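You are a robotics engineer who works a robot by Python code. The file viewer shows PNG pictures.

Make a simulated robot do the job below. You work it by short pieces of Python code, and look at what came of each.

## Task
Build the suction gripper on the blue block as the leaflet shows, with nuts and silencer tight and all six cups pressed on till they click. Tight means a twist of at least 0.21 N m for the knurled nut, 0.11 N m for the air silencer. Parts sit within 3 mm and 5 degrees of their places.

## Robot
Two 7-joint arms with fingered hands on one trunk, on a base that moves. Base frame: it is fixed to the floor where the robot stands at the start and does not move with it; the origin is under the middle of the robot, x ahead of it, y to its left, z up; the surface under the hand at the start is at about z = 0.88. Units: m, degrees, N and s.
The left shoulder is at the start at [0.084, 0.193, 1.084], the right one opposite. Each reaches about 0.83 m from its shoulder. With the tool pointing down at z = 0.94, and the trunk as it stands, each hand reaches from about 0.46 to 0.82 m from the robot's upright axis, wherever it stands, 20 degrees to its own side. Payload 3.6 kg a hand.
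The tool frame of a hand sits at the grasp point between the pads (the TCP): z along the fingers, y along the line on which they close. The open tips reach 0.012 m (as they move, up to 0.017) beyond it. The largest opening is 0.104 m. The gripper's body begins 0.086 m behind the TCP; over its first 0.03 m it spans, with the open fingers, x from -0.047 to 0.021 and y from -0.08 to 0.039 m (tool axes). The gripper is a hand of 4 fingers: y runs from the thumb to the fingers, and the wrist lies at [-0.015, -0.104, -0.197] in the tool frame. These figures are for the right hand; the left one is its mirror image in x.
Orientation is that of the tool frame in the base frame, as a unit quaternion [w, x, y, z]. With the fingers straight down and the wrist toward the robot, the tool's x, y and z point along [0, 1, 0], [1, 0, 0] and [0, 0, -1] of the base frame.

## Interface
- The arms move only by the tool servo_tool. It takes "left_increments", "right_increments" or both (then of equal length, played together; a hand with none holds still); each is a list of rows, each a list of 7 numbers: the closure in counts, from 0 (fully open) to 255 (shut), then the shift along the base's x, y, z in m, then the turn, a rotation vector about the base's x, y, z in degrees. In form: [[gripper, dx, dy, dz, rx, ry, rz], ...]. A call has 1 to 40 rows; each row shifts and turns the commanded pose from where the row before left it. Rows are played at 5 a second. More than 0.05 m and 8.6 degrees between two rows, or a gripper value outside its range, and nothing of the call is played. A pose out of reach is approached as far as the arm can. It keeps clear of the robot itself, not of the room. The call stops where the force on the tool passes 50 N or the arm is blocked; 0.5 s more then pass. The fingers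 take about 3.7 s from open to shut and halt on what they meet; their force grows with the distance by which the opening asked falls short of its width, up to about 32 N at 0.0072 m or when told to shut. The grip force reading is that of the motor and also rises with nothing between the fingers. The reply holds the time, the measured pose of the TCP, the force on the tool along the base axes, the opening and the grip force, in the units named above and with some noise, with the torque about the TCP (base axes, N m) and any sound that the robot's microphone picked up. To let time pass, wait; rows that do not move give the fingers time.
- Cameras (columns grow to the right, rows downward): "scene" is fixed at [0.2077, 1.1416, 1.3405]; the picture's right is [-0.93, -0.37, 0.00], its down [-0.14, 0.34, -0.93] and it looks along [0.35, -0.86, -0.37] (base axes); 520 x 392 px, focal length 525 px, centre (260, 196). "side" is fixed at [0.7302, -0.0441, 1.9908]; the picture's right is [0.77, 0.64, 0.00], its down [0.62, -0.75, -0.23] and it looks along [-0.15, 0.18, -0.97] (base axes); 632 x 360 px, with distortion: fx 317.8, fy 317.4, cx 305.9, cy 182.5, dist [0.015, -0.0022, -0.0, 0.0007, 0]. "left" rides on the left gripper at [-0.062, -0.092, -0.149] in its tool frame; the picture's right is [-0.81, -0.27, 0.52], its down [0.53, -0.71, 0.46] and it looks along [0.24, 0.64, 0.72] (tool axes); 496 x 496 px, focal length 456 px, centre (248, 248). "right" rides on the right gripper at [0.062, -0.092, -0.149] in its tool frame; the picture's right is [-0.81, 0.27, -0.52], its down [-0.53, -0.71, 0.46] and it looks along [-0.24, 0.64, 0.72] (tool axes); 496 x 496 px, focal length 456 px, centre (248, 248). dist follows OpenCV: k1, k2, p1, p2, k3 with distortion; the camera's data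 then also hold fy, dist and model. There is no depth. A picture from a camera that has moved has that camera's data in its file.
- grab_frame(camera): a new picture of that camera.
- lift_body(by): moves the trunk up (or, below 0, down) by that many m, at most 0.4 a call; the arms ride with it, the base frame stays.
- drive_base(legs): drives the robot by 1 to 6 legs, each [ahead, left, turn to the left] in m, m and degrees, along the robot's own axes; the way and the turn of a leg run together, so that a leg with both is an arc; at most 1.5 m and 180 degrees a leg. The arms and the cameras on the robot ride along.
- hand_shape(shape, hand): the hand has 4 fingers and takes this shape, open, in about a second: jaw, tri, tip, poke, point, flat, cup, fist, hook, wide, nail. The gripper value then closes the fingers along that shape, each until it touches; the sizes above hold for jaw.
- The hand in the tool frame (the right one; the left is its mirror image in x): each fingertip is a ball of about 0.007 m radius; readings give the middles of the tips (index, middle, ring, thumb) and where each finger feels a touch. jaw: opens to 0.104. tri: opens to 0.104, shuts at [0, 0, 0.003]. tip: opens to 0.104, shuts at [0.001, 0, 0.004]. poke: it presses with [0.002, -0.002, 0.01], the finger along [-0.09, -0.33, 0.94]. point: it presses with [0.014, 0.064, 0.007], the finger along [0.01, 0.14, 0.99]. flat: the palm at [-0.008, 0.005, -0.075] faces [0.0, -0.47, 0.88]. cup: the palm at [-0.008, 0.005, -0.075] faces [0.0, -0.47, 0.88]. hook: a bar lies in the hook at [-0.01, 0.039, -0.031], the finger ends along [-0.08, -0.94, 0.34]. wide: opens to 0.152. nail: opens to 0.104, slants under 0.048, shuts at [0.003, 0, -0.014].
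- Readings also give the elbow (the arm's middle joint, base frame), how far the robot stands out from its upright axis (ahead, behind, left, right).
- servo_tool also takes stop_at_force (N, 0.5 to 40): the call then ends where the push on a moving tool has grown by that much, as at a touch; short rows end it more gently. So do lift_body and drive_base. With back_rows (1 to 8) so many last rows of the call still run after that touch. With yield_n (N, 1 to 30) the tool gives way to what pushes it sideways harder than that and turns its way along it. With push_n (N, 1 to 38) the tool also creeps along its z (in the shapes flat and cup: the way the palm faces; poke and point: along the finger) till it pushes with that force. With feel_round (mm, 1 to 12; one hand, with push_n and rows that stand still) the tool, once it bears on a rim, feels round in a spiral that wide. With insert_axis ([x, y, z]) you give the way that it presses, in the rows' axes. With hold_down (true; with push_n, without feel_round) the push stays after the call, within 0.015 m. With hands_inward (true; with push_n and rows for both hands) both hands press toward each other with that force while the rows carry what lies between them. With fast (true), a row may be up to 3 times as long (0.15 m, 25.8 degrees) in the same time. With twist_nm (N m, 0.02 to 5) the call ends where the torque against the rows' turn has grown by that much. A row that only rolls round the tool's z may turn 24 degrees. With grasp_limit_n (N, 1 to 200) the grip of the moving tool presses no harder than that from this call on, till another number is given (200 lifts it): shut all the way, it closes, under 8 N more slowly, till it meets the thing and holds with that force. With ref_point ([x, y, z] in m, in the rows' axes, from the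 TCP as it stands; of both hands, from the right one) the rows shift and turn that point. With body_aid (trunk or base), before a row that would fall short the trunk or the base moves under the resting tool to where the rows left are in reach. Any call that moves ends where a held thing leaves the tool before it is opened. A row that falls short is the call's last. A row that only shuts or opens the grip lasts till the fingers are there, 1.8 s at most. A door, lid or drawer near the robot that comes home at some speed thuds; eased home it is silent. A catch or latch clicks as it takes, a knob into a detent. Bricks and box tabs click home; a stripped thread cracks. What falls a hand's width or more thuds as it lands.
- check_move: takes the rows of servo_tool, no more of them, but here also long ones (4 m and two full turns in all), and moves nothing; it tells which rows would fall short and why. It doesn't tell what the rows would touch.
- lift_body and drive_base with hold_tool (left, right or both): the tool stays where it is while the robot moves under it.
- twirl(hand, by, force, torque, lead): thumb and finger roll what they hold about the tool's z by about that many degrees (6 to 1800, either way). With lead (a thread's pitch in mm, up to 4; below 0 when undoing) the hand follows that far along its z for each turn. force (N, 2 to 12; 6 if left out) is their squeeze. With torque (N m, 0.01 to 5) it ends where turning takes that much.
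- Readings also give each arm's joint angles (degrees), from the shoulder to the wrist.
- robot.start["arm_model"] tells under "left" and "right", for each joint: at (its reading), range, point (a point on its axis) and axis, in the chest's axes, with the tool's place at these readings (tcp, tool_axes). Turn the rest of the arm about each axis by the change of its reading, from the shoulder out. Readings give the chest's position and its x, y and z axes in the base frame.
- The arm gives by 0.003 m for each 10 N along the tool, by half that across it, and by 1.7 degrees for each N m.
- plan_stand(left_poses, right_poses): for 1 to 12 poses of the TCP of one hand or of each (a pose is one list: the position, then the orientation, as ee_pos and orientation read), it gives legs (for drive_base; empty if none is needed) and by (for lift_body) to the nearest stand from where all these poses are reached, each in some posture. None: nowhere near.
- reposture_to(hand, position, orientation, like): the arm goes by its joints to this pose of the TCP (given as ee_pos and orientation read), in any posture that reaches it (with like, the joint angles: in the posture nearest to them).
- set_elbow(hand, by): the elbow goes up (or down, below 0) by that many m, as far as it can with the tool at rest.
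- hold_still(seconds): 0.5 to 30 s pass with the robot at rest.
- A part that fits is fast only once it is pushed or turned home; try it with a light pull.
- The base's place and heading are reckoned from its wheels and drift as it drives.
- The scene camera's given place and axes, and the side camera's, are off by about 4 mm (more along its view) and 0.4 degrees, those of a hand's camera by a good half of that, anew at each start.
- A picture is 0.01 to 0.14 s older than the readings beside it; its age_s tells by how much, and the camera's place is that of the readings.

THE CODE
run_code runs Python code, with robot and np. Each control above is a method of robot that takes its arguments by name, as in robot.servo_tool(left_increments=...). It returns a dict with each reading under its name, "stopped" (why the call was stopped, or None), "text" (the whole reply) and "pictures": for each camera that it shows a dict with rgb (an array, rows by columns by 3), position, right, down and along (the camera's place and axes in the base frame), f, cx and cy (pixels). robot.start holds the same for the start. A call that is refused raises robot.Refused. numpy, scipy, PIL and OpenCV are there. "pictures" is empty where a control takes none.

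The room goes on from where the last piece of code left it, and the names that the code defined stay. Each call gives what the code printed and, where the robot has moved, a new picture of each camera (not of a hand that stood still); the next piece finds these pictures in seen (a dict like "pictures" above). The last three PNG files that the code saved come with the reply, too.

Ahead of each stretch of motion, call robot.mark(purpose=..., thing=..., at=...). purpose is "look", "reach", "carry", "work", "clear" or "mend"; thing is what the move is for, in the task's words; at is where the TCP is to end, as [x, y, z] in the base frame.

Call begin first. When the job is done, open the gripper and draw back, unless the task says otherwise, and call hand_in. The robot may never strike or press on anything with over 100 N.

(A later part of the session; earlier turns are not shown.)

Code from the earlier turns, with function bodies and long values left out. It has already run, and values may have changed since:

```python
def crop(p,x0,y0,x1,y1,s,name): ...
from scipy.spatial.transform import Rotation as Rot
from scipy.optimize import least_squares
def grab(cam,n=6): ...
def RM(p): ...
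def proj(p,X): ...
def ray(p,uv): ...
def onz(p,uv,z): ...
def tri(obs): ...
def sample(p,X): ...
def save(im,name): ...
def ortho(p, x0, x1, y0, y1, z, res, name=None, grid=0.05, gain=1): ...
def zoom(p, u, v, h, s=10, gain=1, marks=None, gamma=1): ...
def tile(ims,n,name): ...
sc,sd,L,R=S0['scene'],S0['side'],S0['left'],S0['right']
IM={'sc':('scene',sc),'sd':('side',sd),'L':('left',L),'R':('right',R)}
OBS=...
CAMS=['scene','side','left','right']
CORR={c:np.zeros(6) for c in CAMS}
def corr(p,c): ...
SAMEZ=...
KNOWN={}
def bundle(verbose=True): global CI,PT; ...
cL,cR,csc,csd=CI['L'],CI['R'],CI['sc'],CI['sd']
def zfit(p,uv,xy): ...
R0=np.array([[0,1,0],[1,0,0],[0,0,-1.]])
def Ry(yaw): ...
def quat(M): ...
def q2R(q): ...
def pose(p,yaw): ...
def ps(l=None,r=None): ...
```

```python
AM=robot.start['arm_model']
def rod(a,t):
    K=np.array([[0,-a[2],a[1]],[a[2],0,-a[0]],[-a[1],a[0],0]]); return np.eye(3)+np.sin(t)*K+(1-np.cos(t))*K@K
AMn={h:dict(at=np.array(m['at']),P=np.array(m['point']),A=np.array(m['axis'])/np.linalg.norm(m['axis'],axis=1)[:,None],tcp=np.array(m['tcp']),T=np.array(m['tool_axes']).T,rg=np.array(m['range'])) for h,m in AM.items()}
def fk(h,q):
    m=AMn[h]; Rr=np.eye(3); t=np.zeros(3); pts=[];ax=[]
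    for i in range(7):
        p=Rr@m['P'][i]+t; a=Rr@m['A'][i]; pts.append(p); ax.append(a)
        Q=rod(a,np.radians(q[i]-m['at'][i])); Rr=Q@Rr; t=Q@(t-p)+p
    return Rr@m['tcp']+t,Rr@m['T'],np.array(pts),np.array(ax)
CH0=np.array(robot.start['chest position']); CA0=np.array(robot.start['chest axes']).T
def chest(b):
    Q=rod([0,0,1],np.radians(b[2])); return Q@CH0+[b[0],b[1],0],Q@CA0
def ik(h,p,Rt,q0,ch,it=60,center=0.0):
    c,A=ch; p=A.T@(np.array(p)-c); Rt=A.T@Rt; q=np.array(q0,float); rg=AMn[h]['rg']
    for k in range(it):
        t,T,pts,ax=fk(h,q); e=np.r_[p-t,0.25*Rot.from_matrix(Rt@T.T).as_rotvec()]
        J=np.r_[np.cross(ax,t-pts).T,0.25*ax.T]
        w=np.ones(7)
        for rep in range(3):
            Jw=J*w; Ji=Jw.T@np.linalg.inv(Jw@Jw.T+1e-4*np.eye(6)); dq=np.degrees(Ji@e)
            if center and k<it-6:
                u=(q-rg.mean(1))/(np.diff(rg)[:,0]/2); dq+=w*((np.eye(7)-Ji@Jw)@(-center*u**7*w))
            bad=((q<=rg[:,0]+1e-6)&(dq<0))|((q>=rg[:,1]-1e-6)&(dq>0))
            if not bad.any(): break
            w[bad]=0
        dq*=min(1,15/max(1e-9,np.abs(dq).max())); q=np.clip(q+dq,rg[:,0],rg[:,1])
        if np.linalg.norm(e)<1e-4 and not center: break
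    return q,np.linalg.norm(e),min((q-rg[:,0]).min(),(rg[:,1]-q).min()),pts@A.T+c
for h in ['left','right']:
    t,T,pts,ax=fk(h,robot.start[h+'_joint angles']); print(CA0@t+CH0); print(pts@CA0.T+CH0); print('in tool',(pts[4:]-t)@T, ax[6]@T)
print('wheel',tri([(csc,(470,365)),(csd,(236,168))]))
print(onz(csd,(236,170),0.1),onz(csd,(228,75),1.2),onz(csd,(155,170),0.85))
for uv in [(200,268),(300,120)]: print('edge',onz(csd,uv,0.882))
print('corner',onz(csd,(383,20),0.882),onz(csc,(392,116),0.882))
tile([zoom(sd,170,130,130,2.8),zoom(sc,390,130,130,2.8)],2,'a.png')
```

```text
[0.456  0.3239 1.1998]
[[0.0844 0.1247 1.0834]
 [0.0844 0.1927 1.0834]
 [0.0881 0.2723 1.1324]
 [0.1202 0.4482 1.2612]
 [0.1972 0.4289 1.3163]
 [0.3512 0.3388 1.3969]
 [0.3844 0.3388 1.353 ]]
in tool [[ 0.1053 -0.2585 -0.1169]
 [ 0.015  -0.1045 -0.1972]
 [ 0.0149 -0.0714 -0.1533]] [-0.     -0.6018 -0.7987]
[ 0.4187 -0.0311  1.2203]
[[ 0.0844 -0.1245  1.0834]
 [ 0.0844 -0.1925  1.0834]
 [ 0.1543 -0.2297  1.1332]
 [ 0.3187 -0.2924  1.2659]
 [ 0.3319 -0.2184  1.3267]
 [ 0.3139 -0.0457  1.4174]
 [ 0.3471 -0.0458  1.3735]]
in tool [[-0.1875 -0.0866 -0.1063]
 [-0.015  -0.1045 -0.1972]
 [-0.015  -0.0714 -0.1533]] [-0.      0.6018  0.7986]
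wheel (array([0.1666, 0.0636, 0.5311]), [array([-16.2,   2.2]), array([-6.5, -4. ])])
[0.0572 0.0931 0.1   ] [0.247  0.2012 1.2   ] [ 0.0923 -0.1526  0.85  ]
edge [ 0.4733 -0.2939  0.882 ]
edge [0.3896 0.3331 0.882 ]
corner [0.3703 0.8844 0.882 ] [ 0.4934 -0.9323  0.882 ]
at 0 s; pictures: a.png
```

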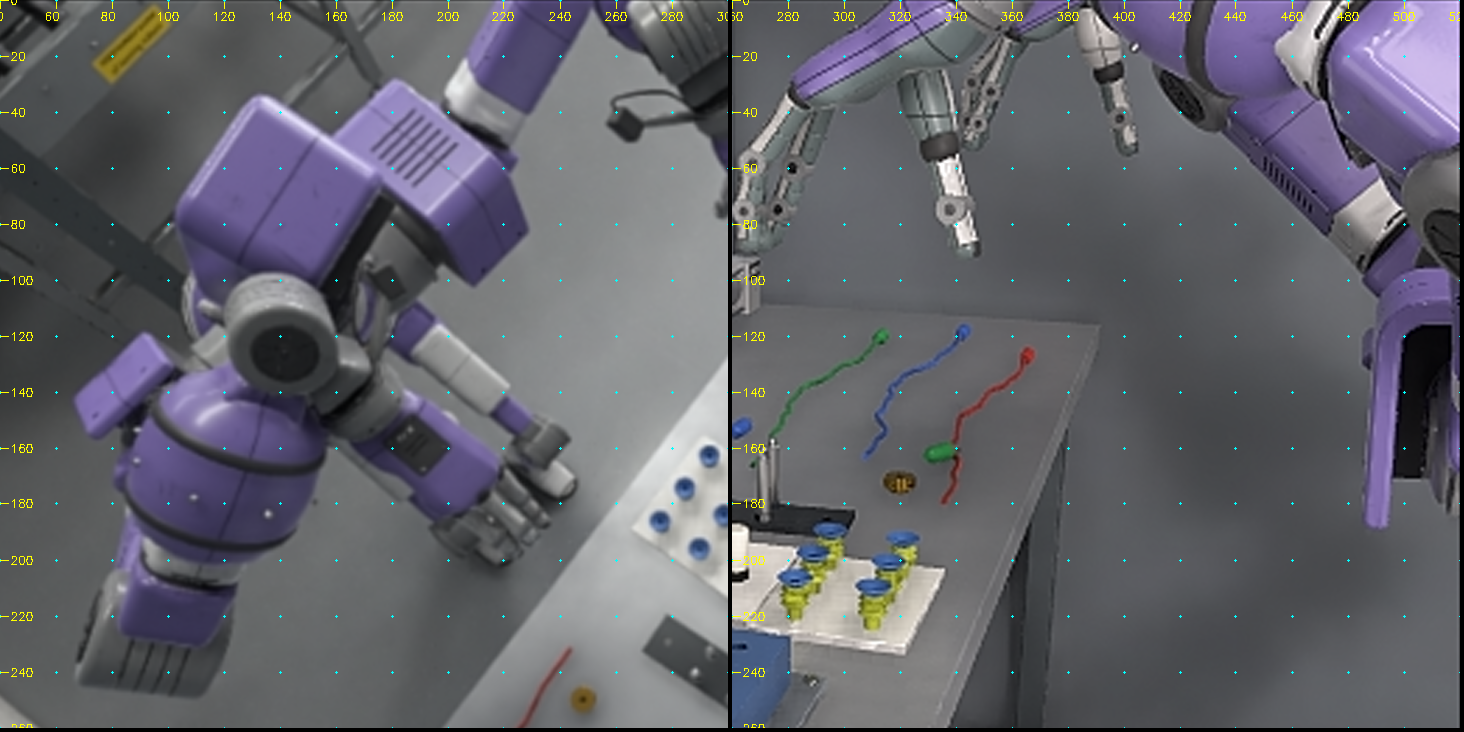

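```python
def Rt(yaw,lean=0,pitch=0):
    # lean: about pinch axis (tool y), + moves wrist toward tool -x ; pitch: about tool x
    return Ry(yaw)@Rot.from_euler('y',lean,degrees=True).as_matrix()@Rot.from_euler('x',pitch,degrees=True).as_matrix()
print(Rt(0,20)@np.array([-0.015,-0.104,-0.197]), Rt(0,0,10)@np.array([-0.015,-0.104,-0.197]))
def rel(b,p,M):
    Q=rod([0,0,1],np.radians(b[2])).T; return Q@(np.array(p)-[b[0],b[1],0]),Q@M
def chk(h,b,wps):
    p=np.array(robot.start[h+'_ee_pos']); M=q2R(robot.start[h+'_orientation']); rows=[]
    for P_,M_ in wps:
        P_,M_=rel(b,P_,M_); rows.append([0]+list(P_-p)+list(np.degrees(Rot.from_matrix(M_@M.T).as_rotvec()))); p,M=P_,M_
    try:
        r=robot.check_move(**{h+'_increments':[[float(a) for a in x] for x in rows]}); print(h,b,r['text'].replace('\n',' | '))
    except robot.Refused as e: print('ref',e)
import time
for b in [(0.12,0.2,30),(0.13,0.2,20)]:
    t=time.time()
    chk('right',b,[((0.929,0.04,1.0),Rt(16)),((0.929,0.04,0.9),Rt(16)),((0.9,0.05,1.02),Rt(16)),((0.55,0.3,1.02),Rt(70)),((0.525,0.484,1.0),Rt(94)),((0.525,0.484,0.925),Rt(94)),((0.525,0.484,1.0),Rt(94)),((0.58,0.25,1.0),Rt(40,10)),((0.89,0.27,0.95),Rt(-7.5,22)),((0.893,0.354,0.89),Rt(-7.5,22)),((0.87,0.2,1.0),Rt(-7.5,22)),((0.52,0.2,1.0),Rt(4,22)),((0.503,0.482,1.0),Rt(4,22)),((0.503,0.482,0.93),Rt(4,22))])
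    chk('right',b,[((0.697,-0.017,1.02),Rt(96)),((0.697,-0.017,0.893),Rt(96)),((0.697,-0.017,1.0),Rt(96)),((0.55,0.2,1.0),Rt(30)),((0.525,0.484,1.0),Rt(4)),((0.525,0.484,0.94),Rt(4)),((0.525,0.484,1.05),Rt(4)),((0.56,-0.146,1.0),Rt(0)),((0.56,-0.146,0.895),Rt(0)),((0.56,-0.146,1.0),Rt(0)),((0.533,0.379,1),Rt(20)),((0.533,0.379,0.945),Rt(20))])
    chk('left',b,[((0.697,0.228,1.0),Rt(-20)),((0.697,0.228,0.895),Rt(-20)),((0.5,0.35,1.05),Rt(-10)),((0.518,0.589,1.0),Rt(0)),((0.518,0.589,0.945),Rt(0)),((0.518,0.589,1.05),Rt(0)),((0.554,0.08,1.0),Rt(-86)),((0.554,0.08,0.91),Rt(-86)),((0.554,0.08,1.05),Rt(-86)),((0.505,0.533,1.05),Rt(-86)),((0.505,0.533,1.01),Rt(-86))])
    print(time.time()-t)
```

```text
[-0.104  -0.0815  0.18  ] [-0.0682 -0.015   0.2121]
right (0.12, 0.2, 30) right hand would fall short: row 1, 12, 13 (row 1: joint 7 at its end (1 is at the shoulder); short by 0.008 m and 0.0 degrees; another posture of the arm reaches the last pose; with body_aid the robot looks for a place from which the rows are in reach) | right fingertips at the last pose, as now bent (base frame): [[0.528, 0.033, 0.929], [0.522, 0.019, 0.921], [0.514, 0.003, 0.919], [0.42, 0.079, 0.927]]
right (0.12, 0.2, 30) right hand would fall short: row 1, 2, 3, 4, 5, 8, 9, 10, 11 (row 1: joint 7 at its end (1 is at the shoulder); short by 0.199 m and 26.0 degrees; another posture of the arm reaches the last pose; with body_aid the robot looks for a place from which the rows are in reach) | right fingertips at the last pose, as now bent (base frame): [[0.505, -0.056, 0.941], [0.503, -0.073, 0.94], [0.5, -0.089, 0.944], [0.389, -0.041, 0.942]]
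left (0.12, 0.2, 30) left hand would fall short: row 1, 2, 3, 7, 8, 9, 10 (row 1: joint 2 at its end (1 is at the shoulder); short by 0.289 m and 23.0 degrees; another posture of the arm reaches the last pose; with body_aid the robot looks for a place from which the rows are in reach) | left fingertips at the last pose, as now bent (base frame): [[0.469, 0.046, 1.007], [0.484, 0.037, 1.006], [0.498, 0.029, 1.01], [0.525, 0.148, 1.008]]
5.0540382862091064
right (0.13, 0.2, 20) right hand would fall short: row 1, 12, 13 (row 1: joint 7 at its end (1 is at the shoulder); short by 0.01 m and 0.0 degrees; another posture of the arm reaches the last pose; with body_aid the robot looks for a place from which the rows are in reach) | right fingertips at the last pose, as now bent (base frame): [[0.505, 0.128, 0.929], [0.501, 0.113, 0.921], [0.497, 0.096, 0.919], [0.391, 0.154, 0.927]]
right (0.13, 0.2, 20) right hand would fall short: row 1, 2, 3, 4, 8, 9, 10, 11 (row 1: joint 7 at its end (1 is at the shoulder); short by 0.181 m and 32.0 degrees; another posture of the arm reaches the last pose; with body_aid the robot looks for a place from which the rows are in reach) | right fingertips at the last pose, as now bent (base frame): [[0.498, 0.036, 0.941], [0.499, 0.019, 0.94], [0.499, 0.002, 0.944], [0.381, 0.03, 0.942]]
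left (0.13, 0.2, 20) left hand would fall short: row 1, 2, 3, 7, 8, 9, 10 (row 1: joint 2 at its end (1 is at the shoulder); short by 0.199 m and 15.0 degrees; another posture of the arm reaches the last pose; with body_aid the robot looks for a place from which the rows are in reach) | left fingertips at the last pose, as now bent (base frame): [[0.444, 0.13, 1.007], [0.46, 0.124, 1.006], [0.476, 0.118, 1.01], [0.482, 0.241, 1.008]]
4.520382404327393
at 0 s; pictures: scene, side
```

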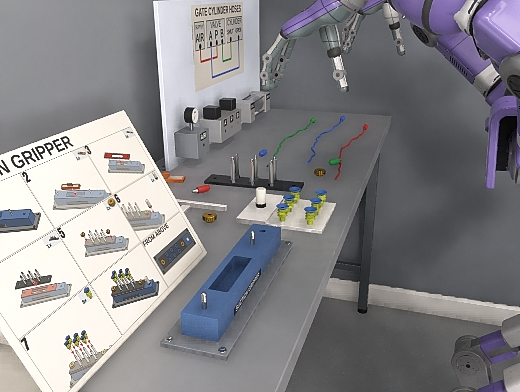

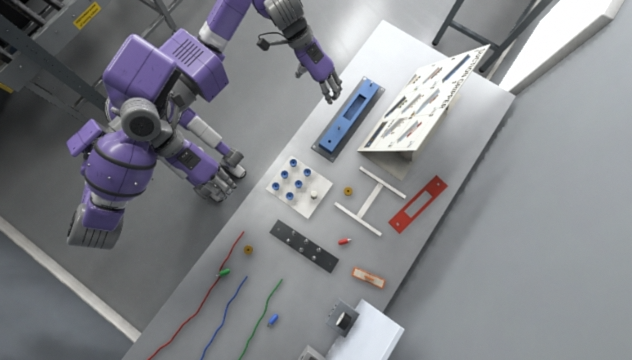

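```python
rng=np.random.default_rng(0)
def sols(h,p,M,b,n=40,show=True):
    out=[]; rg=AMn[h]['rg']
    for i in range(n):
        q,e,m,pts=ik(h,p,M,rng.uniform(rg[:,0],rg[:,1]),chest(b) if len(b)==3 else b,it=50)
        if e<1e-3 and not any(np.abs(q-o[0]).max()<25 for o in out): out.append((q,m,pts[3]))
    out.sort(key=lambda o:(o[0][5]>0,o[2][2]))
    if show:
        for q,m,el in out: print('  ',np.round(q).astype(int),'m',round(m),'el',np.round(el,2))
    return out
b=(0.13,0.2,25)
for n,p,M in [('fpick',(0.929,0.04,0.9),Rt(16)),('fplace',(0.525,0.484,0.925),Rt(94)),('gpick',(0.893,0.354,0.89),Rt(-7.5,22)),('gplace',(0.503,0.482,0.95),Rt(4,22)),('ppick',(0.697,-0.017,0.893),Rt(96)),('pplace',(0.525,0.484,0.96),Rt(4))]:
    print(n); sols('right',p,M,b)
for n,p,M in [('cup',(0.554,0.08,0.91),Rt(-86)),('cplace',(0.505,0.533,1.01),Rt(-86)),('nut',(0.518,0.589,0.945),Rt(0))]:
    print(n); sols('left',p,M,b)
```

```text
fpick
   [ 91  37  -1  60  30 -84  -9] m 31 el [ 0.57 -0.02  0.97]
   [-59 120  98  60  80 -58  10] m 7 el [ 0.56 -0.1   1.08]
   [-43 121  70  60  94 -49  11] m 23 el [ 0.56 -0.09  1.11]
   [ 153   52 -147   60  120  -36    5] m 0 el [ 0.56 -0.07  1.16]
   [-25 130  29  60 125 -35   3] m 17 el [ 0.56 -0.07  1.17]
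   [144   9 125  60 -93 -49 -65] m 22 el [0.58 0.12 1.17]
   [  91   36    1   60 -152   85  170] m 2 el [ 0.57 -0.01  0.97]
   [114   5  70  60 138  79 128] m 26 el [0.59 0.14 1.04]
   [ 109   58  -60   60 -110   64 -172] m 0 el [ 0.56 -0.09  1.05]
   [143   8 122  60  89  51 115] m 25 el [0.58 0.12 1.17]
   [-21 137  12  60 -32  29 172] m 0 el [ 0.56 -0.04  1.19]
   [154  18 147  60  58  36 121] m 0 el [0.58 0.07 1.21]
fplace
   [  82   -6  -29  105   43 -110  -10] m 5 el [0.49 0.21 0.9 ]
   [ 148   21 -112  105  102  -36   12] m 22 el [0.58 0.1  1.2 ]
   [  79  -12  -24  105 -144  115  164] m 0 el [0.47 0.23 0.89]
   [ 102   16  -57  105 -111   83 -172] m 0 el [0.58 0.13 0.98]
   [ 142   22 -104  105  -84   43 -166] m 6 el [0.59 0.1  1.17]
   [ 164   11 -132  105  -45   18  172] m 0 el [0.53 0.13 1.27]
gpick
   [ 91  -5   9  65 -11 -79  32] m 18 el [0.53 0.2  0.94]
   [ 98 -19  37  65 -33 -73  16] m 4 el [0.51 0.26 0.97]
   [100  24 -44  65  32 -73  65] m 42 el [0.58 0.08 0.99]
   [ 127   32 -101   65   65  -53   85] m 43 el [0.6  0.05 1.1 ]
   [ 146  -19  143   65 -103  -26   -8] m 4 el [0.51 0.26 1.18]
   [ 147   20 -146   65   95  -30   91] m 1 el [0.58 0.1  1.18]
   [  94   16  -27   65 -161   78 -124] m 3 el [0.57 0.11 0.96]
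   [  95  -16   30   65  152   75 -160] m 7 el [0.51 0.24 0.96]
   [ 118   32  -83   65 -125   60 -100] m 39 el [0.6  0.05 1.06]
   [146 -19 142  65  78  26 172] m 0 el [0.51 0.26 1.18]
   [ 147   20 -146   65  -84   30  -89] m 1 el [0.58 0.1  1.18]
gplace
   [ 124   11  -82  120   52 -104  130] m 11 el [0.58 0.16 1.09]
   [ 114    9  -73  120 -136  113  -58] m 2 el [0.58 0.17 1.04]
   [ 139   12  -95  120 -118   91  -42] m 24 el [0.57 0.16 1.17]
ppick
   [ 97  90 -62  88 125 -81 -75] m 34 el [ 0.45 -0.21  1.08]
   [-32  90  67  88 126 -80 -75] m 34 el [ 0.45 -0.21  1.08]
   [ 161   90 -126   88  126  -80  -75] m 9 el [ 0.45 -0.21  1.08]
   [ 20 116 -14  88 160 -63 -98] m 4 el [ 0.46 -0.17  1.2 ]
   [ 155   13  120   88 -112  -93 -158] m 14 el [0.57 0.08 1.22]
   [   6  137  -28   88 -164  -63 -125] m 0 el [ 0.49 -0.09  1.26]
   [ 51  89 -15  88 -56  81 106] m 34 el [ 0.45 -0.21  1.08]
   [ 78  90 -43  88 -55  81 105] m 34 el [ 0.45 -0.21  1.08]
   [-66  90 101  88 -55  81 105] m 0 el [ 0.45 -0.21  1.08]
   [ 138   90 -104   88  -54   80  105] m 32 el [ 0.45 -0.21  1.08]
   [-35  90  70  88 -54  80 105] m 31 el [ 0.45 -0.21  1.08]
   [ 23  91  11  88 -53  79 104] m 36 el [ 0.45 -0.21  1.09]
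   [136   6 101  88  88 113  18] m 2 el [0.59 0.13 1.14]
   [ 14 125 -20  88  -4  61  70] m 22 el [ 0.47 -0.14  1.24]
   [ -2 147 -36  88  34  68  42] m 0 el [ 0.52 -0.04  1.27]
pplace
   [147   1 -99 101  79 -95 118] m 20 el [0.54 0.2  1.21]
   [ 170   -7 -120  101   99  -70  118] m 0 el [0.46 0.21 1.3 ]
   [ 129    2  -82  101 -117  114  -69] m 1 el [0.56 0.21 1.12]
cup
   [111 -16 -73  82  86 -72 -18] m 7 el [0.43 0.43 1.03]
   [120 -14 -82  82 -84  63 162] m 9 el [0.44 0.44 1.07]
   [ 162  -23 -123   82    1   31  116] m 0 el [0.39 0.38 1.24]
cplace
   [ 104   33  -33   90  106 -115  -49] m 0 el [0.3  0.66 1.02]
   [ 155   46 -114   90  147  -79  -75] m 15 el [0.23 0.68 1.2 ]
   [-16 138  52  90 156 -75 -82] m 8 el [0.23 0.67 1.23]
   [-66 138 128  90 -63 103 126] m 0 el [0.27 0.69 1.06]
   [117  43 -57  90 -61 100 124] m 15 el [0.26 0.69 1.07]
   [-49 133 102  90 -51  91 118] m 14 el [0.24 0.7  1.12]
   [142  48 -94  90 -43  85 113] m 28 el [0.23 0.7  1.15]
   [ -6 147  33  90  -8  72  85] m 0 el [0.23 0.63 1.28]
nut
   [ 88  51 -32 120  66 -91  24] m 24 el [0.19 0.7  0.98]
   [-54 115  98 120  77 -67  33] m 12 el [0.15 0.72 1.1 ]
   [-19 119  56 120  84 -50  36] m 24 el [0.15 0.71 1.18]
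   [  8 145  14 120 107 -16  30] m 2 el [0.18 0.62 1.31]
   [  86   49  -29  120 -116   94 -157] m 15 el [0.2  0.69 0.97]
   [ 121   65  -76  120 -104   69 -148] m 24 el [0.16 0.72 1.08]
   [ -53  115   97  120 -103   67 -147] m 13 el [0.15 0.72 1.1 ]
   [ -12  121   47  120  -94   45 -143] m 24 el [0.15 0.7  1.2 ]
   [   9  147   12  120  -70   14 -152] m 0 el [0.18 0.62 1.31]
at 0 s; pictures: none, as the robot has not moved
```

```python
KEY=[('fpick',(0.929,0.04,0.9),Rt(16)),('fup',(0.91,0.04,1.0),Rt(16)),('fplace',(0.525,0.484,0.925),Rt(94)),('gpick',(0.893,0.354,0.89),Rt(-7.5,22)),('gplace',(0.503,0.482,0.95),Rt(4,22)),('ppick',(0.697,-0.017,0.893),Rt(96)),('pplace',(0.525,0.484,0.96),Rt(4)),('nut2',(0.56,-0.146,0.895),Rt(10)),('nutL',(0.518,0.589,0.95),Rt(40)),('cup',(0.494,0.077,0.91),Rt(45)),('cupL',(0.537,0.535,1.02),Rt(94))]
for b in [(0.11,0.21,22),(0.10,0.23,28),(0.12,0.25,20),(0.13,0.27,20),(0.15,0.26,12)]:
    print(b,chest(b)[0]+chest(b)[1]@AMn['right']['P'][1])
    for n,p,M in KEY:
        q,e,m,pts=ik('right',p,M,[125,30,-85,80,80,-60,20],chest(b),it=80,center=30)
        print('   ',n,np.round(q).astype(int),round(e,4),round(m),np.round(pts[3],2))
```

```text
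(0.11, 0.21, 22) [0.2603 0.0631 1.0834]
    fpick [115  49 -65  45  73 -62   0] 0.0 43 [ 0.55 -0.05  1.06]
    fup [125  50 -63  50  70 -74   2] 0.0 41 [ 0.55 -0.06  1.1 ]
    fplace [116  20 -74 100  81 -68   7] 0.0 43 [0.57 0.1  1.05]
    gpick [113  24 -70  54  50 -61  69] 0.0 47 [0.57 0.08 1.04]
    gplace [134  12 -91 118  58 -92 132] 0.0 23 [0.56 0.14 1.14]
    ppick [ 99  81 -59  80 121 -86 -75] 0.0 29 [ 0.44 -0.19  1.07]
    pplace [145   1 -98  98  77 -95 113] 0.0 20 [0.52 0.19 1.2 ]
    nut2 [115 133 -85 129  88 -48  10] 0.0 14 [ 0.18 -0.24  1.12]
    nutL [131  -5 -87  83  62 -81  72] 0.0 18 [0.52 0.23 1.13]
    cup [121 111 -81 144  96 -59   9] 0.0417 0 [ 0.3  -0.25  1.09]
    cupL [127   9 -70  81  89 -74   2] 0.0 32 [0.56 0.16 1.11]
(0.1, 0.23, 28) [0.2649 0.0996 1.0834]
    fpick [113  58 -63  45  76 -62  -5] 0.0 43 [ 0.55 -0.04  1.06]
    fup [124  59 -61  49  71 -75  -2] 0.0 40 [ 0.54 -0.04  1.1 ]
    fplace [115  33 -72 108  82 -68   8] 0.0 36 [0.58 0.1  1.05]
    gpick [112  37 -69  62  51 -62  70] 0.0 53 [0.57 0.08 1.04]
    gplace [135  24 -91 126  58 -94 134] 0.0 18 [0.57 0.15 1.14]
    ppick [102  90 -67  76 126 -86 -83] 0.0 29 [ 0.44 -0.16  1.08]
    pplace [ 146   13 -100  108   77  -96  117] 0.0 19 [0.54 0.2  1.2 ]
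    nut2 [120 141 -88 123  93 -51   0] 0.0 6 [ 0.17 -0.2   1.1 ]
    nutL [132   7 -88  93  63 -83  76] 0.0 30 [0.54 0.24 1.13]
    cup [122 127 -82 144 101 -58  -2] 0.0322 0 [ 0.24 -0.21  1.09]
    cupL [126  21 -68  91  90 -75   4] 0.0 40 [0.57 0.16 1.11]
(0.12, 0.25, 20) [0.2651 0.098  1.0834]
    fpick [114  50 -64  45  75 -62  -4] 0.0 43 [ 0.55 -0.04  1.06]
    fup [124  52 -62  50  72 -75  -2] 0.0 40 [ 0.54 -0.04  1.1 ]
    fplace [116  24 -74 108  82 -68   8] 0.0 36 [0.58 0.1  1.05]
    gpick [112  29 -70  62  51 -62  70] 0.0 52 [0.57 0.08 1.04]
    gplace [135  16 -90 126  59 -93 134] 0.0 18 [0.57 0.15 1.14]
    ppick [100  81 -61  77 122 -89 -80] 0.0 26 [ 0.44 -0.16  1.07]
    pplace [147   5 -97 107  78 -96 117] 0.0 19 [0.54 0.2  1.2 ]
    nut2 [116 133 -86 123  94 -49   0] 0.0 14 [ 0.17 -0.2   1.11]
    nutL [133  -1 -87  93  63 -82  77] 0.0 22 [0.54 0.24 1.13]
    cup [120 119 -81 144 102 -57  -2] 0.033 0 [ 0.25 -0.21  1.1 ]
    cupL [127  13 -69  90  90 -75   4] 0.0 36 [0.57 0.16 1.11]
(0.13, 0.27, 20) [0.2751 0.118  1.0834]
    fpick [113  54 -64  49  76 -62  -4] 0.0 47 [ 0.55 -0.04  1.06]
    fup [124  55 -62  53  74 -75  -2] 0.0 40 [ 0.54 -0.04  1.1 ]
    fplace [116  28 -74 113  82 -68  10] 0.0 31 [0.59 0.1  1.05]
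    gpick [111  33 -70  69  51 -63  72] 0.0 52 [0.58 0.07 1.03]
    gplace [136  18 -90 131  60 -94 137] 0.0 13 [0.58 0.16 1.15]
    ppick [100  84 -62  77 123 -89 -83] 0.0 26 [ 0.44 -0.15  1.07]
    pplace [148   7 -97 113  79 -96 120] 0.0 19 [0.55 0.21 1.21]
    nut2 [118 135 -87 120  97 -50  -6] 0.0 12 [ 0.17 -0.18  1.11]
    nutL [134   2 -88  99  64 -83  80] 0.0 25 [0.56 0.24 1.14]
    cup [122 125 -82 144 105 -58  -9] 0.0304 0 [ 0.22 -0.19  1.09]
    cupL [126  16 -69  96  91 -75   7] 0.0 39 [0.58 0.16 1.11]
(0.15, 0.26, 12) [0.2725 0.0892 1.0834]
    fpick [115  44 -65  50  73 -63   0] 0.0 48 [ 0.55 -0.05  1.06]
    fup [124  45 -64  54  73 -74   2] 0.0 41 [ 0.55 -0.06  1.1 ]
    fplace [117  15 -76 107  81 -67  10] 0.0 37 [0.58 0.1  1.05]
    gpick [113  20 -72  64  50 -63  72] 0.0 43 [0.58 0.07 1.03]
    gplace [135   5 -89 125  59 -93 135] 0.0 19 [0.57 0.15 1.15]
    ppick [105  74 -64  80 120 -89 -77] 0.0 26 [ 0.44 -0.17  1.06]
    pplace [147  -5 -94 106  78 -95 117] 0.0 18 [0.54 0.2  1.2 ]
    nut2 [112 127 -83 126  93 -47   2] 0.0 18 [ 0.17 -0.21  1.12]
    nutL [134 -11 -87  92  64 -81  78] 0.0 12 [0.54 0.24 1.14]
    cup [122 110 -81 144 102 -58  -1] 0.0411 0 [ 0.26 -0.22  1.09]
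    cupL [128   4 -71  90  91 -73   6] 0.0 27 [0.58 0.16 1.12]
at 0 s; pictures: none, as the robot has not moved
```

```python
LAST=dict(robot.start); LOG=[]
def upd(r,show=True,h=None):
    LAST.update({k:v for k,v in r.items() if k!='pictures'}); LOG.append(r['text'])
    if show:
        for l in r['text'].split('\n'):
            if h and l.startswith('left' if h=='right' else 'right') and '_' in l.split(':')[0]: continue
            if h and l.startswith(('chest','stands','trunk','robot x')): continue
            print(l)
    return r
def arc(dx,dy,th):
    t=np.radians(th)
    if abs(t)<1e-6: return [dx,dy,0]
    V=np.array([[np.sin(t),np.cos(t)-1],[1-np.cos(t),np.sin(t)]])/t
    return [float(a) for a in np.linalg.solve(V,[dx,dy])]+[th]
robot.mark(purpose='reach',thing='orange filter',at=[0.929,0.04,0.903])
r=upd(robot.drive_base(legs=[arc(0.112,0.22,22)]))
```

```text
t: 2.7
left_ee_pos: [0.4143, 0.6907, 1.2001]
left_orientation: [-0.001, 0.56, 0.829, 0.0]
left_force: [0.2, 0.3, -0.4]
left_wrist_torque: [0.0, -0.01, -0.04]
left_width: 0.1038
left_grasp_force: 0.0
left_shape: jaw
left_fingertips: [[-0.0058, 0.0577, 0.0036], [0.0111, 0.0581, 0.004], [0.0279, 0.06, 0.0007], [0.0006, -0.0588, 0.002]]
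left_joint angles: [29.2, 121.7, 40.4, 98.3, 112.4, -81.6, 27.8]
left_elbow: [0.0558, 0.6803, 1.2614]
right_ee_pos: [0.5129, 0.3479, 1.2213]
right_orientation: [0.0, 0.558, 0.83, 0.0]
right_force: [-0.4, 0.9, 0.1]
right_wrist_torque: [-0.03, 0.02, -0.03]
right_width: 0.1034
right_grasp_force: 0.1
right_shape: jaw
right_fingertips: [[0.006, 0.0572, 0.0038], [-0.0114, 0.0584, 0.0034], [-0.0281, 0.059, -0.0005], [-0.0005, -0.0582, 0.0018]]
right_joint angles: [159.0, 23.4, -64.1, 99.9, -87.0, 115.2, -103.2]
right_elbow: [0.5176, 0.0683, 1.2648]
trunk travel left (down, up): [-0.314, 0.222]
robot x, y, heading: [0.1136, 0.2174, 22.2]
stands out: [0.532, 0.281, 0.524, 0.362]
chest position: [0.1758, 0.2448, 1.0947]
chest axes: [[0.7731, 0.3114, -0.5526], [-0.3739, 0.9275, -0.0003], [0.5125, 0.2068, 0.8334]]
at 3 s; pictures: scene, right, left, side
```

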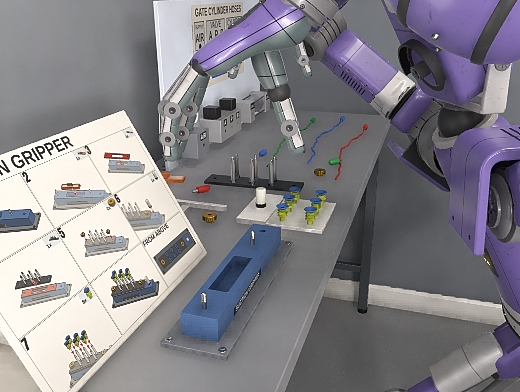

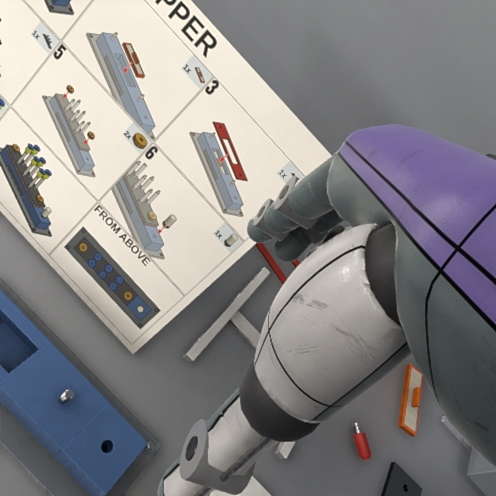

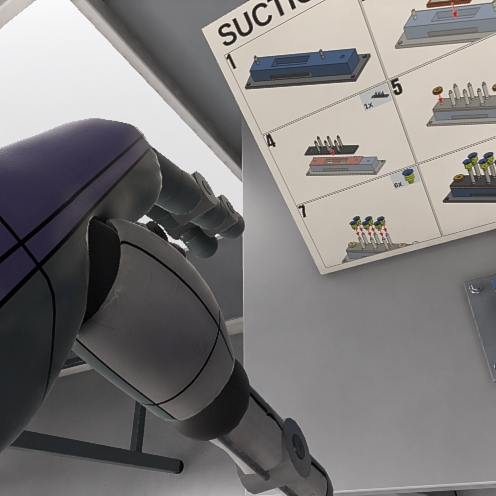

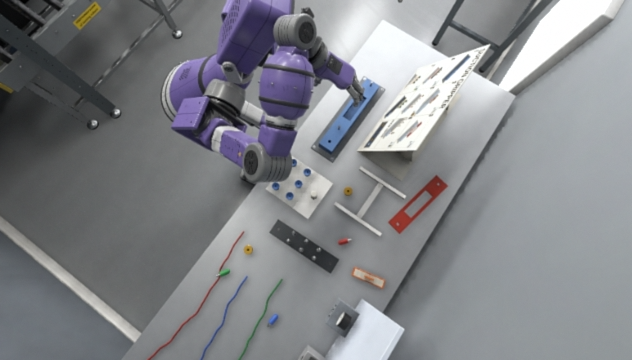

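```python
R1=grab('right');L1=grab('left')
cR1=corr(R1,CORR['right'])
ex=np.array([0.0715,-0.9974,0]);B=PT['leafB'];ey=PT['leafA']-B;ey/=np.linalg.norm(ey)
a,b=np.meshgrid(np.arange(-0.3,0.005,0.00025),np.arange(0.27,0,-0.00025))
save(sample(cR1,B+a[...,None]*ex+b[...,None]*ey),'a.png')
allp=np.array(list(PT.values()))
tile([zoom(R1,60,380,45,7,1.3,proj(cR1,allp)),zoom(R1,115,452,45,7,1.3,proj(cR1,allp)),zoom(R1,410,415,55,5.7,1.3,proj(cR1,allp)),zoom(R1,160,350,45,7,1.0,proj(cR1,allp))],2,'b.png')
def CH(): return np.array(LAST['chest position']),np.array(LAST['chest axes']).T
q0=np.array(LAST['right_joint angles'])
q1,e,m,pts=ik('right',(0.87,0.0,1.03),Rt(16.4),[125,30,-85,80,80,-60,20],CH(),it=80,center=30);print(q1,e,m)
for s in np.linspace(0,1,9):
    t,T,pts,ax=fk('right',q0+(q1-q0)*s); print(CH()[1]@t+CH()[0])
```

```text
[125.8925  61.513  -62.416   62.5887  74.1518 -79.6882   3.346 ] 2.6344114906540053e-14 35.31181525924207
[0.5131 0.3471 1.2206]
[0.4644 0.406  1.239 ]
[0.4506 0.4334 1.3336]
[0.5251 0.4116 1.4531]
[0.6802 0.336  1.5158]
[0.8491 0.2249 1.4693]
[0.9535 0.1144 1.3269]
[0.9544 0.0366 1.1558]
[ 0.8701 -0.      1.03  ]
at 3 s; pictures: a.png, b.png
```

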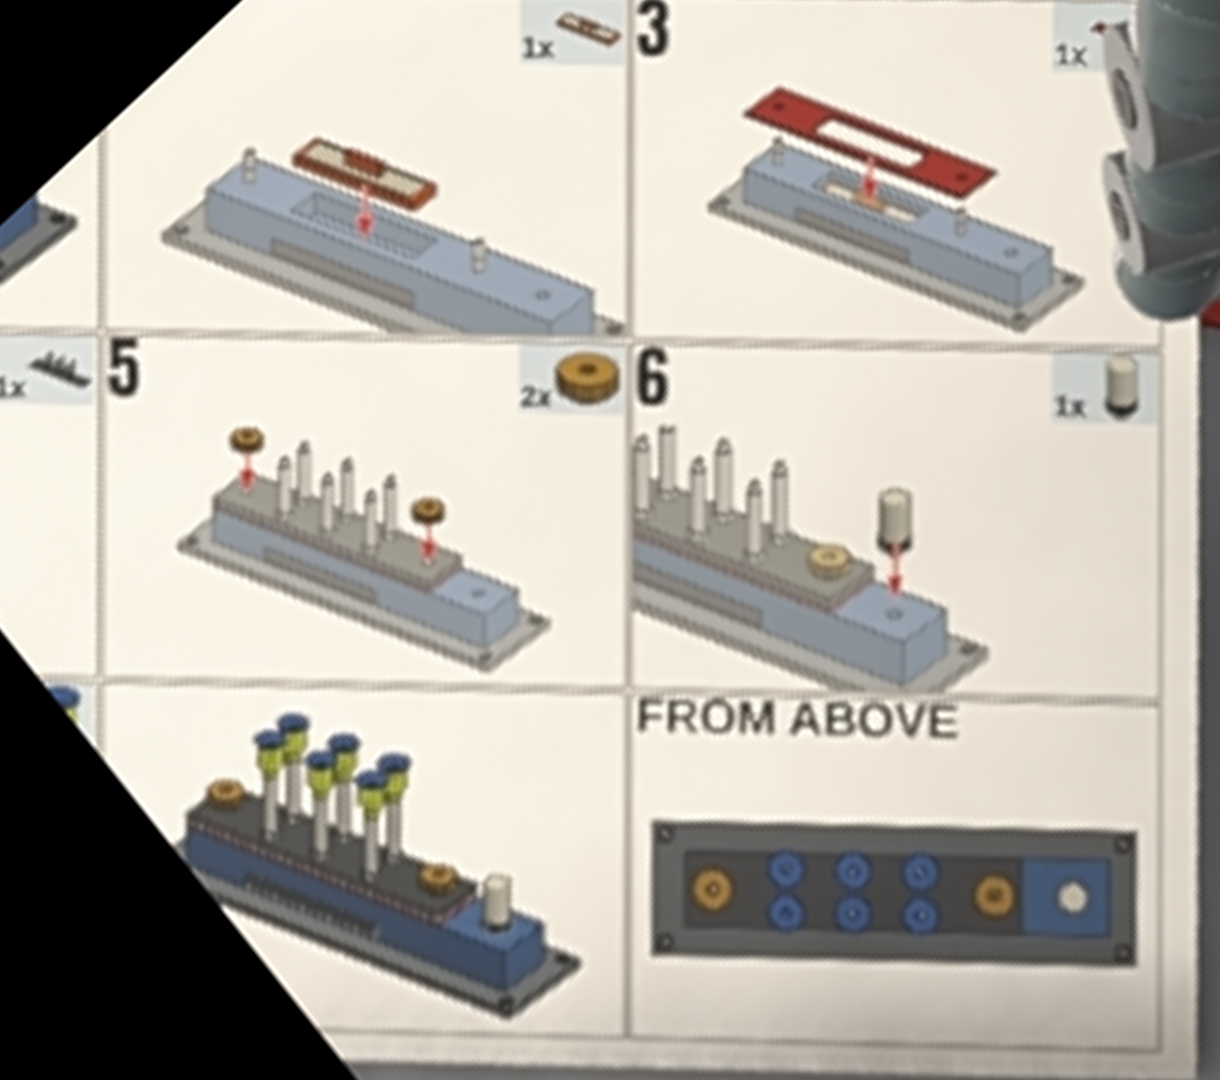

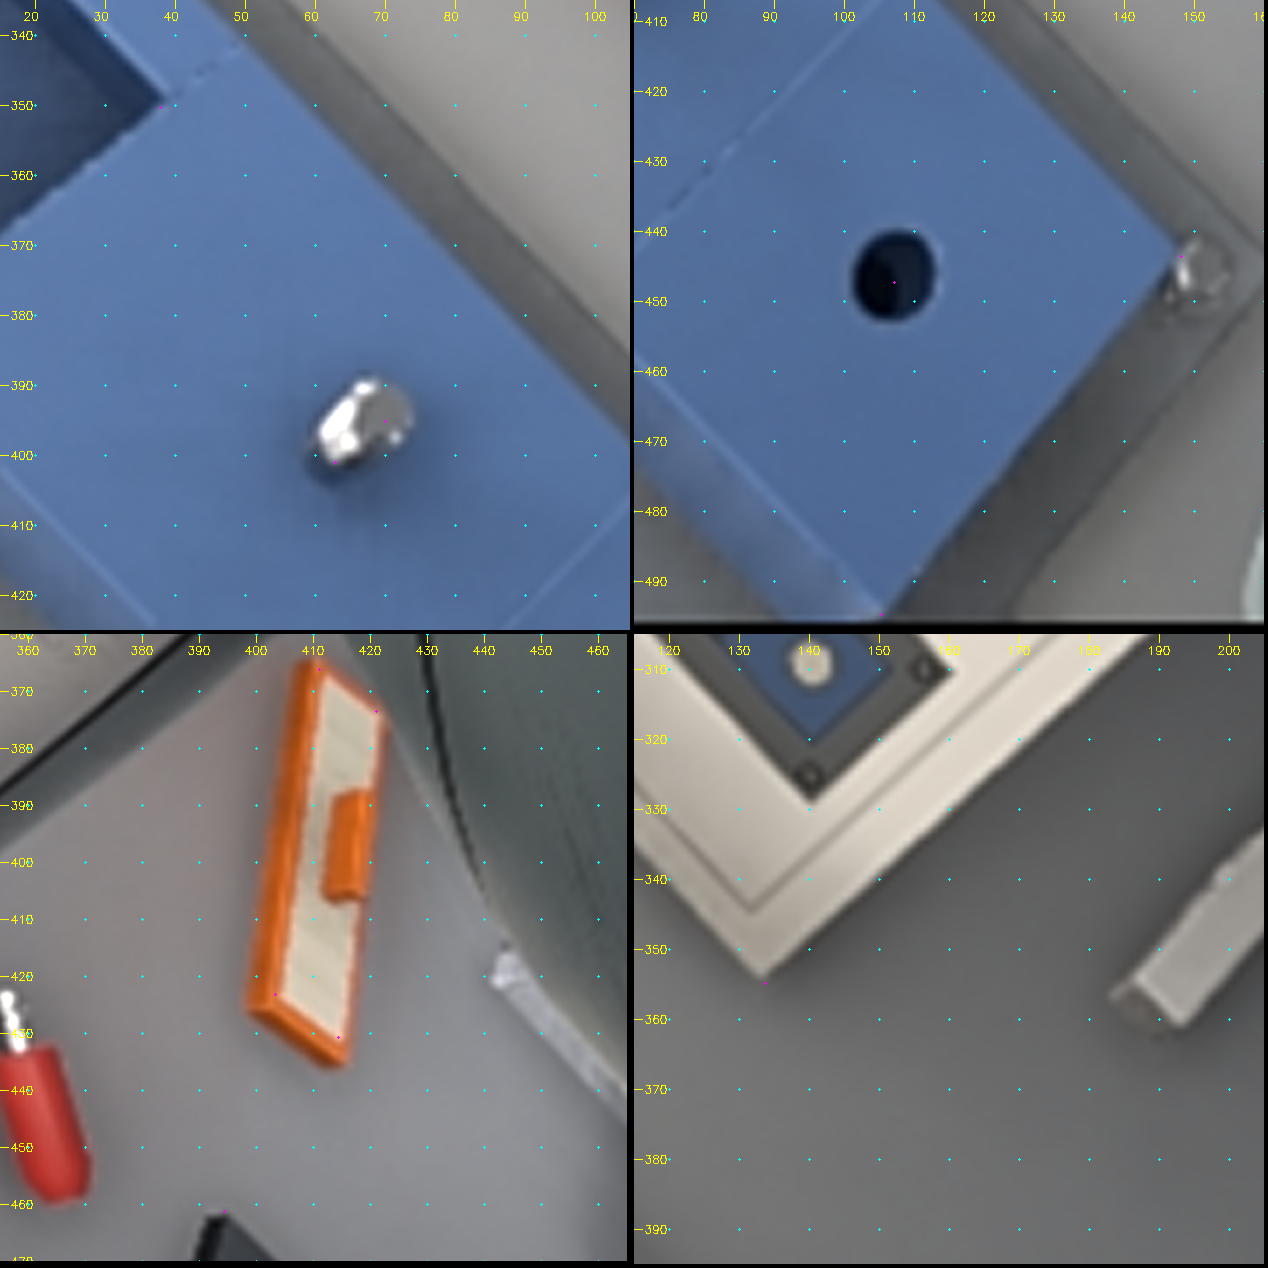

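```python
p0=np.array(LAST['right_ee_pos'])
def dev(q0,q1,h='right'):
    ps_=np.array([CH()[1]@fk(h,q0+(q1-q0)*s)[0]+CH()[0] for s in np.linspace(0,1,13)])
    d=ps_[-1]-ps_[0]; d/=np.linalg.norm(d); e=ps_-ps_[0]; return np.linalg.norm(e-np.outer(e@d,d),axis=1).max()
for P_ in [(0.75,0.1,1.08),(0.8,0.05,1.03),(0.85,0.02,1.0)]:
  for pitch in [0,-15]:
    for qi in [[125,30,-85,80,80,-60,20],[155,45,-110,80,95,-50,20],[165,35,-135,80,120,-40,20]]:
        q1,e,m,pts=ik('right',P_,Rt(16.4,0,pitch),qi,CH(),it=80);print(P_,pitch,np.round(q1),round(e,4),round(m),round(dev(q0,q1),3))
```

```text
(0.75, 0.1, 1.08) 0 [145.  68. -81.  98.  81. -87.  35.] 0.0 25 0.307
(0.75, 0.1, 1.08) 0 [ 170.   67. -113.   98.   89.  -77.   36.] 0.0 0 0.288
(0.75, 0.1, 1.08) 0 [ 170.   67. -113.   98.   89.  -77.   36.] 0.0 0 0.288
(0.75, 0.1, 1.08) -15 [141.  77. -79. 113.  71. -75.  42.] 0.0001 29 0.262
(0.75, 0.1, 1.08) -15 [ 170.   77. -112.  113.   74.  -68.   44.] 0.0 0 0.247
(0.75, 0.1, 1.08) -15 [ 170.   77. -112.  113.   74.  -68.   44.] 0.0 0 0.247
(0.8, 0.05, 1.03) 0 [138.  71. -82.  89.  80. -78.  23.] 0.0 32 0.319
(0.8, 0.05, 1.03) 0 [ 166.   70. -119.   89.   89.  -68.   24.] 0.0 4 0.302
(0.8, 0.05, 1.03) 0 [ 170.   49. -147.   65.  123.  -58.    5.] 0.0593 0 0.31
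(0.8, 0.05, 1.03) -15 [134.  81. -81. 103.  71. -62.  31.] 0.0 36 0.267
(0.8, 0.05, 1.03) -15 [ 167.   80. -119.  103.   74.  -57.   34.] 0.0 3 0.257
(0.8, 0.05, 1.03) -15 [ 169.   80. -122.  103.   74.  -56.   34.] 0.0 1 0.256
(0.85, 0.02, 1.0) 0 [134.  68. -83.  75.  81. -71.  13.] 0.0 36 0.336
(0.85, 0.02, 1.0) 0 [ 157.   66. -118.   75.   94.  -61.   13.] 0.0 13 0.32
(0.85, 0.02, 1.0) 0 [ 168.   63. -135.   75.  102.  -55.   12.] 0.0 2 0.307
(0.85, 0.02, 1.0) -15 [129.  78. -82.  90.  74. -54.  22.] 0.0 41 0.283
(0.85, 0.02, 1.0) -15 [ 160.   77. -119.   90.   79.  -47.   24.] 0.0 10 0.271
(0.85, 0.02, 1.0) -15 [ 170.   62. -147.   77.  105.  -33.   12.] 0.0428 0 0.266
at 3 s; pictures: none, as the robot has not moved
```

```python
robot.mark(purpose='reach',thing='orange filter',at=[0.929,0.04,0.903])
r=upd(robot.hand_shape(shape='tip',hand='right'),h='right')
try:
    r=upd(robot.reposture_to(hand='right',position=[0.82,0.03,1.03],orientation=[float(a) for a in quat(Rt(16.4))],like=[138,68,-82,82,80,-77,18]))
except robot.Refused as e: print('ref',e)
```

```text
t: 3.6
right_ee_pos: [0.5129, 0.3478, 1.2214]
right_orientation: [0.0, 0.558, 0.83, 0.0]
right_force: [-1.2, -0.1, 0.3]
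right_wrist_torque: [0.02, -0.01, 0.04]
right_width: 0.1033
right_grasp_force: 0.1
right_shape: tip
right_fingertips: [[-0.0005, 0.0583, 0.0031], [-0.0094, -0.0042, -0.0466], [-0.0249, -0.0067, -0.0534], [-0.0005, -0.0582, 0.0018]]
right_joint angles: [159.0, 23.4, -64.1, 99.9, -87.0, 115.2, -103.2]
right_elbow: [0.5166, 0.0681, 1.2676]
t: 8.2
left_ee_pos: [0.4143, 0.6904, 1.2005]
left_orientation: [-0.001, 0.56, 0.829, 0.0]
left_force: [-0.3, -0.4, 0.3]
left_wrist_torque: [-0.02, 0.01, -0.02]
left_width: 0.1038
left_grasp_force: 0.0
left_shape: jaw
left_fingertips: [[-0.0058, 0.0577, 0.0036], [0.0111, 0.0581, 0.004], [0.0279, 0.06, 0.0007], [0.0006, -0.0588, 0.002]]
left_joint angles: [29.2, 121.8, 40.5, 98.2, 112.5, -81.7, 27.7]
left_elbow: [0.0574, 0.6788, 1.2617]
right_ee_pos: [0.8194, 0.0304, 1.0304]
right_orientation: [0.0, 0.597, 0.802, 0.0]
right_force: [0.5, -0.4, 0.1]
right_wrist_torque: [0.01, -0.01, 0.0]
right_width: 0.1041
right_grasp_force: 0.1
right_shape: tip
right_fingertips: [[0.0001, 0.0585, 0.0023], [-0.0094, -0.0043, -0.0466], [-0.024, -0.0068, -0.0544], [-0.0005, -0.0582, 0.0018]]
right_joint angles: [134.0, 69.8, -76.9, 82.1, 79.4, -77.9, 17.1]
right_elbow: [0.4907, -0.1404, 1.1135]
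trunk travel left (down, up): [-0.314, 0.222]
robot x, y, heading: [0.1136, 0.2176, 22.2]
stands out: [0.653, 0.282, 0.524, 0.546]
chest position: [0.1762, 0.2451, 1.0945]
chest axes: [[0.7726, 0.3116, -0.5531], [-0.374, 0.9274, 0.0], [0.513, 0.2068, 0.8331]]
at 8 s; pictures: scene, right, side
```

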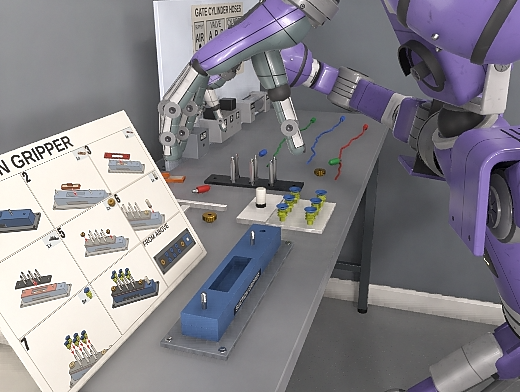

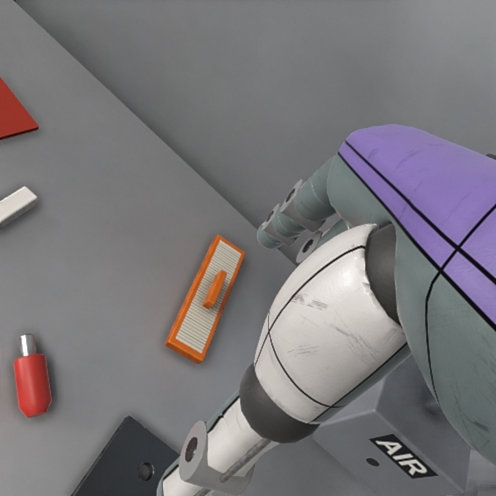

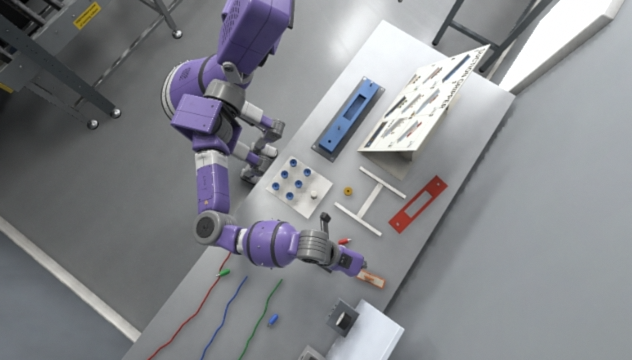

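```python
R2=grab('right'); cR2=corr(R2,CORR['right'])
save(zoom(R2,210,295,75,8,1.1,proj(cR2,allp)),'a.png')
tile([zoom(R2,25,130,25,8,1.1,proj(cR2,allp)),zoom(R2,25,200,25,8,1.1,proj(cR2,allp)),zoom(R2,140,445,40,5,1.5,proj(cR2,allp)),zoom(R2,372,462,25,8,1.3,proj(cR2,allp))],2,'b.png')
```

```text
at 8 s; pictures: a.png, b.png
```

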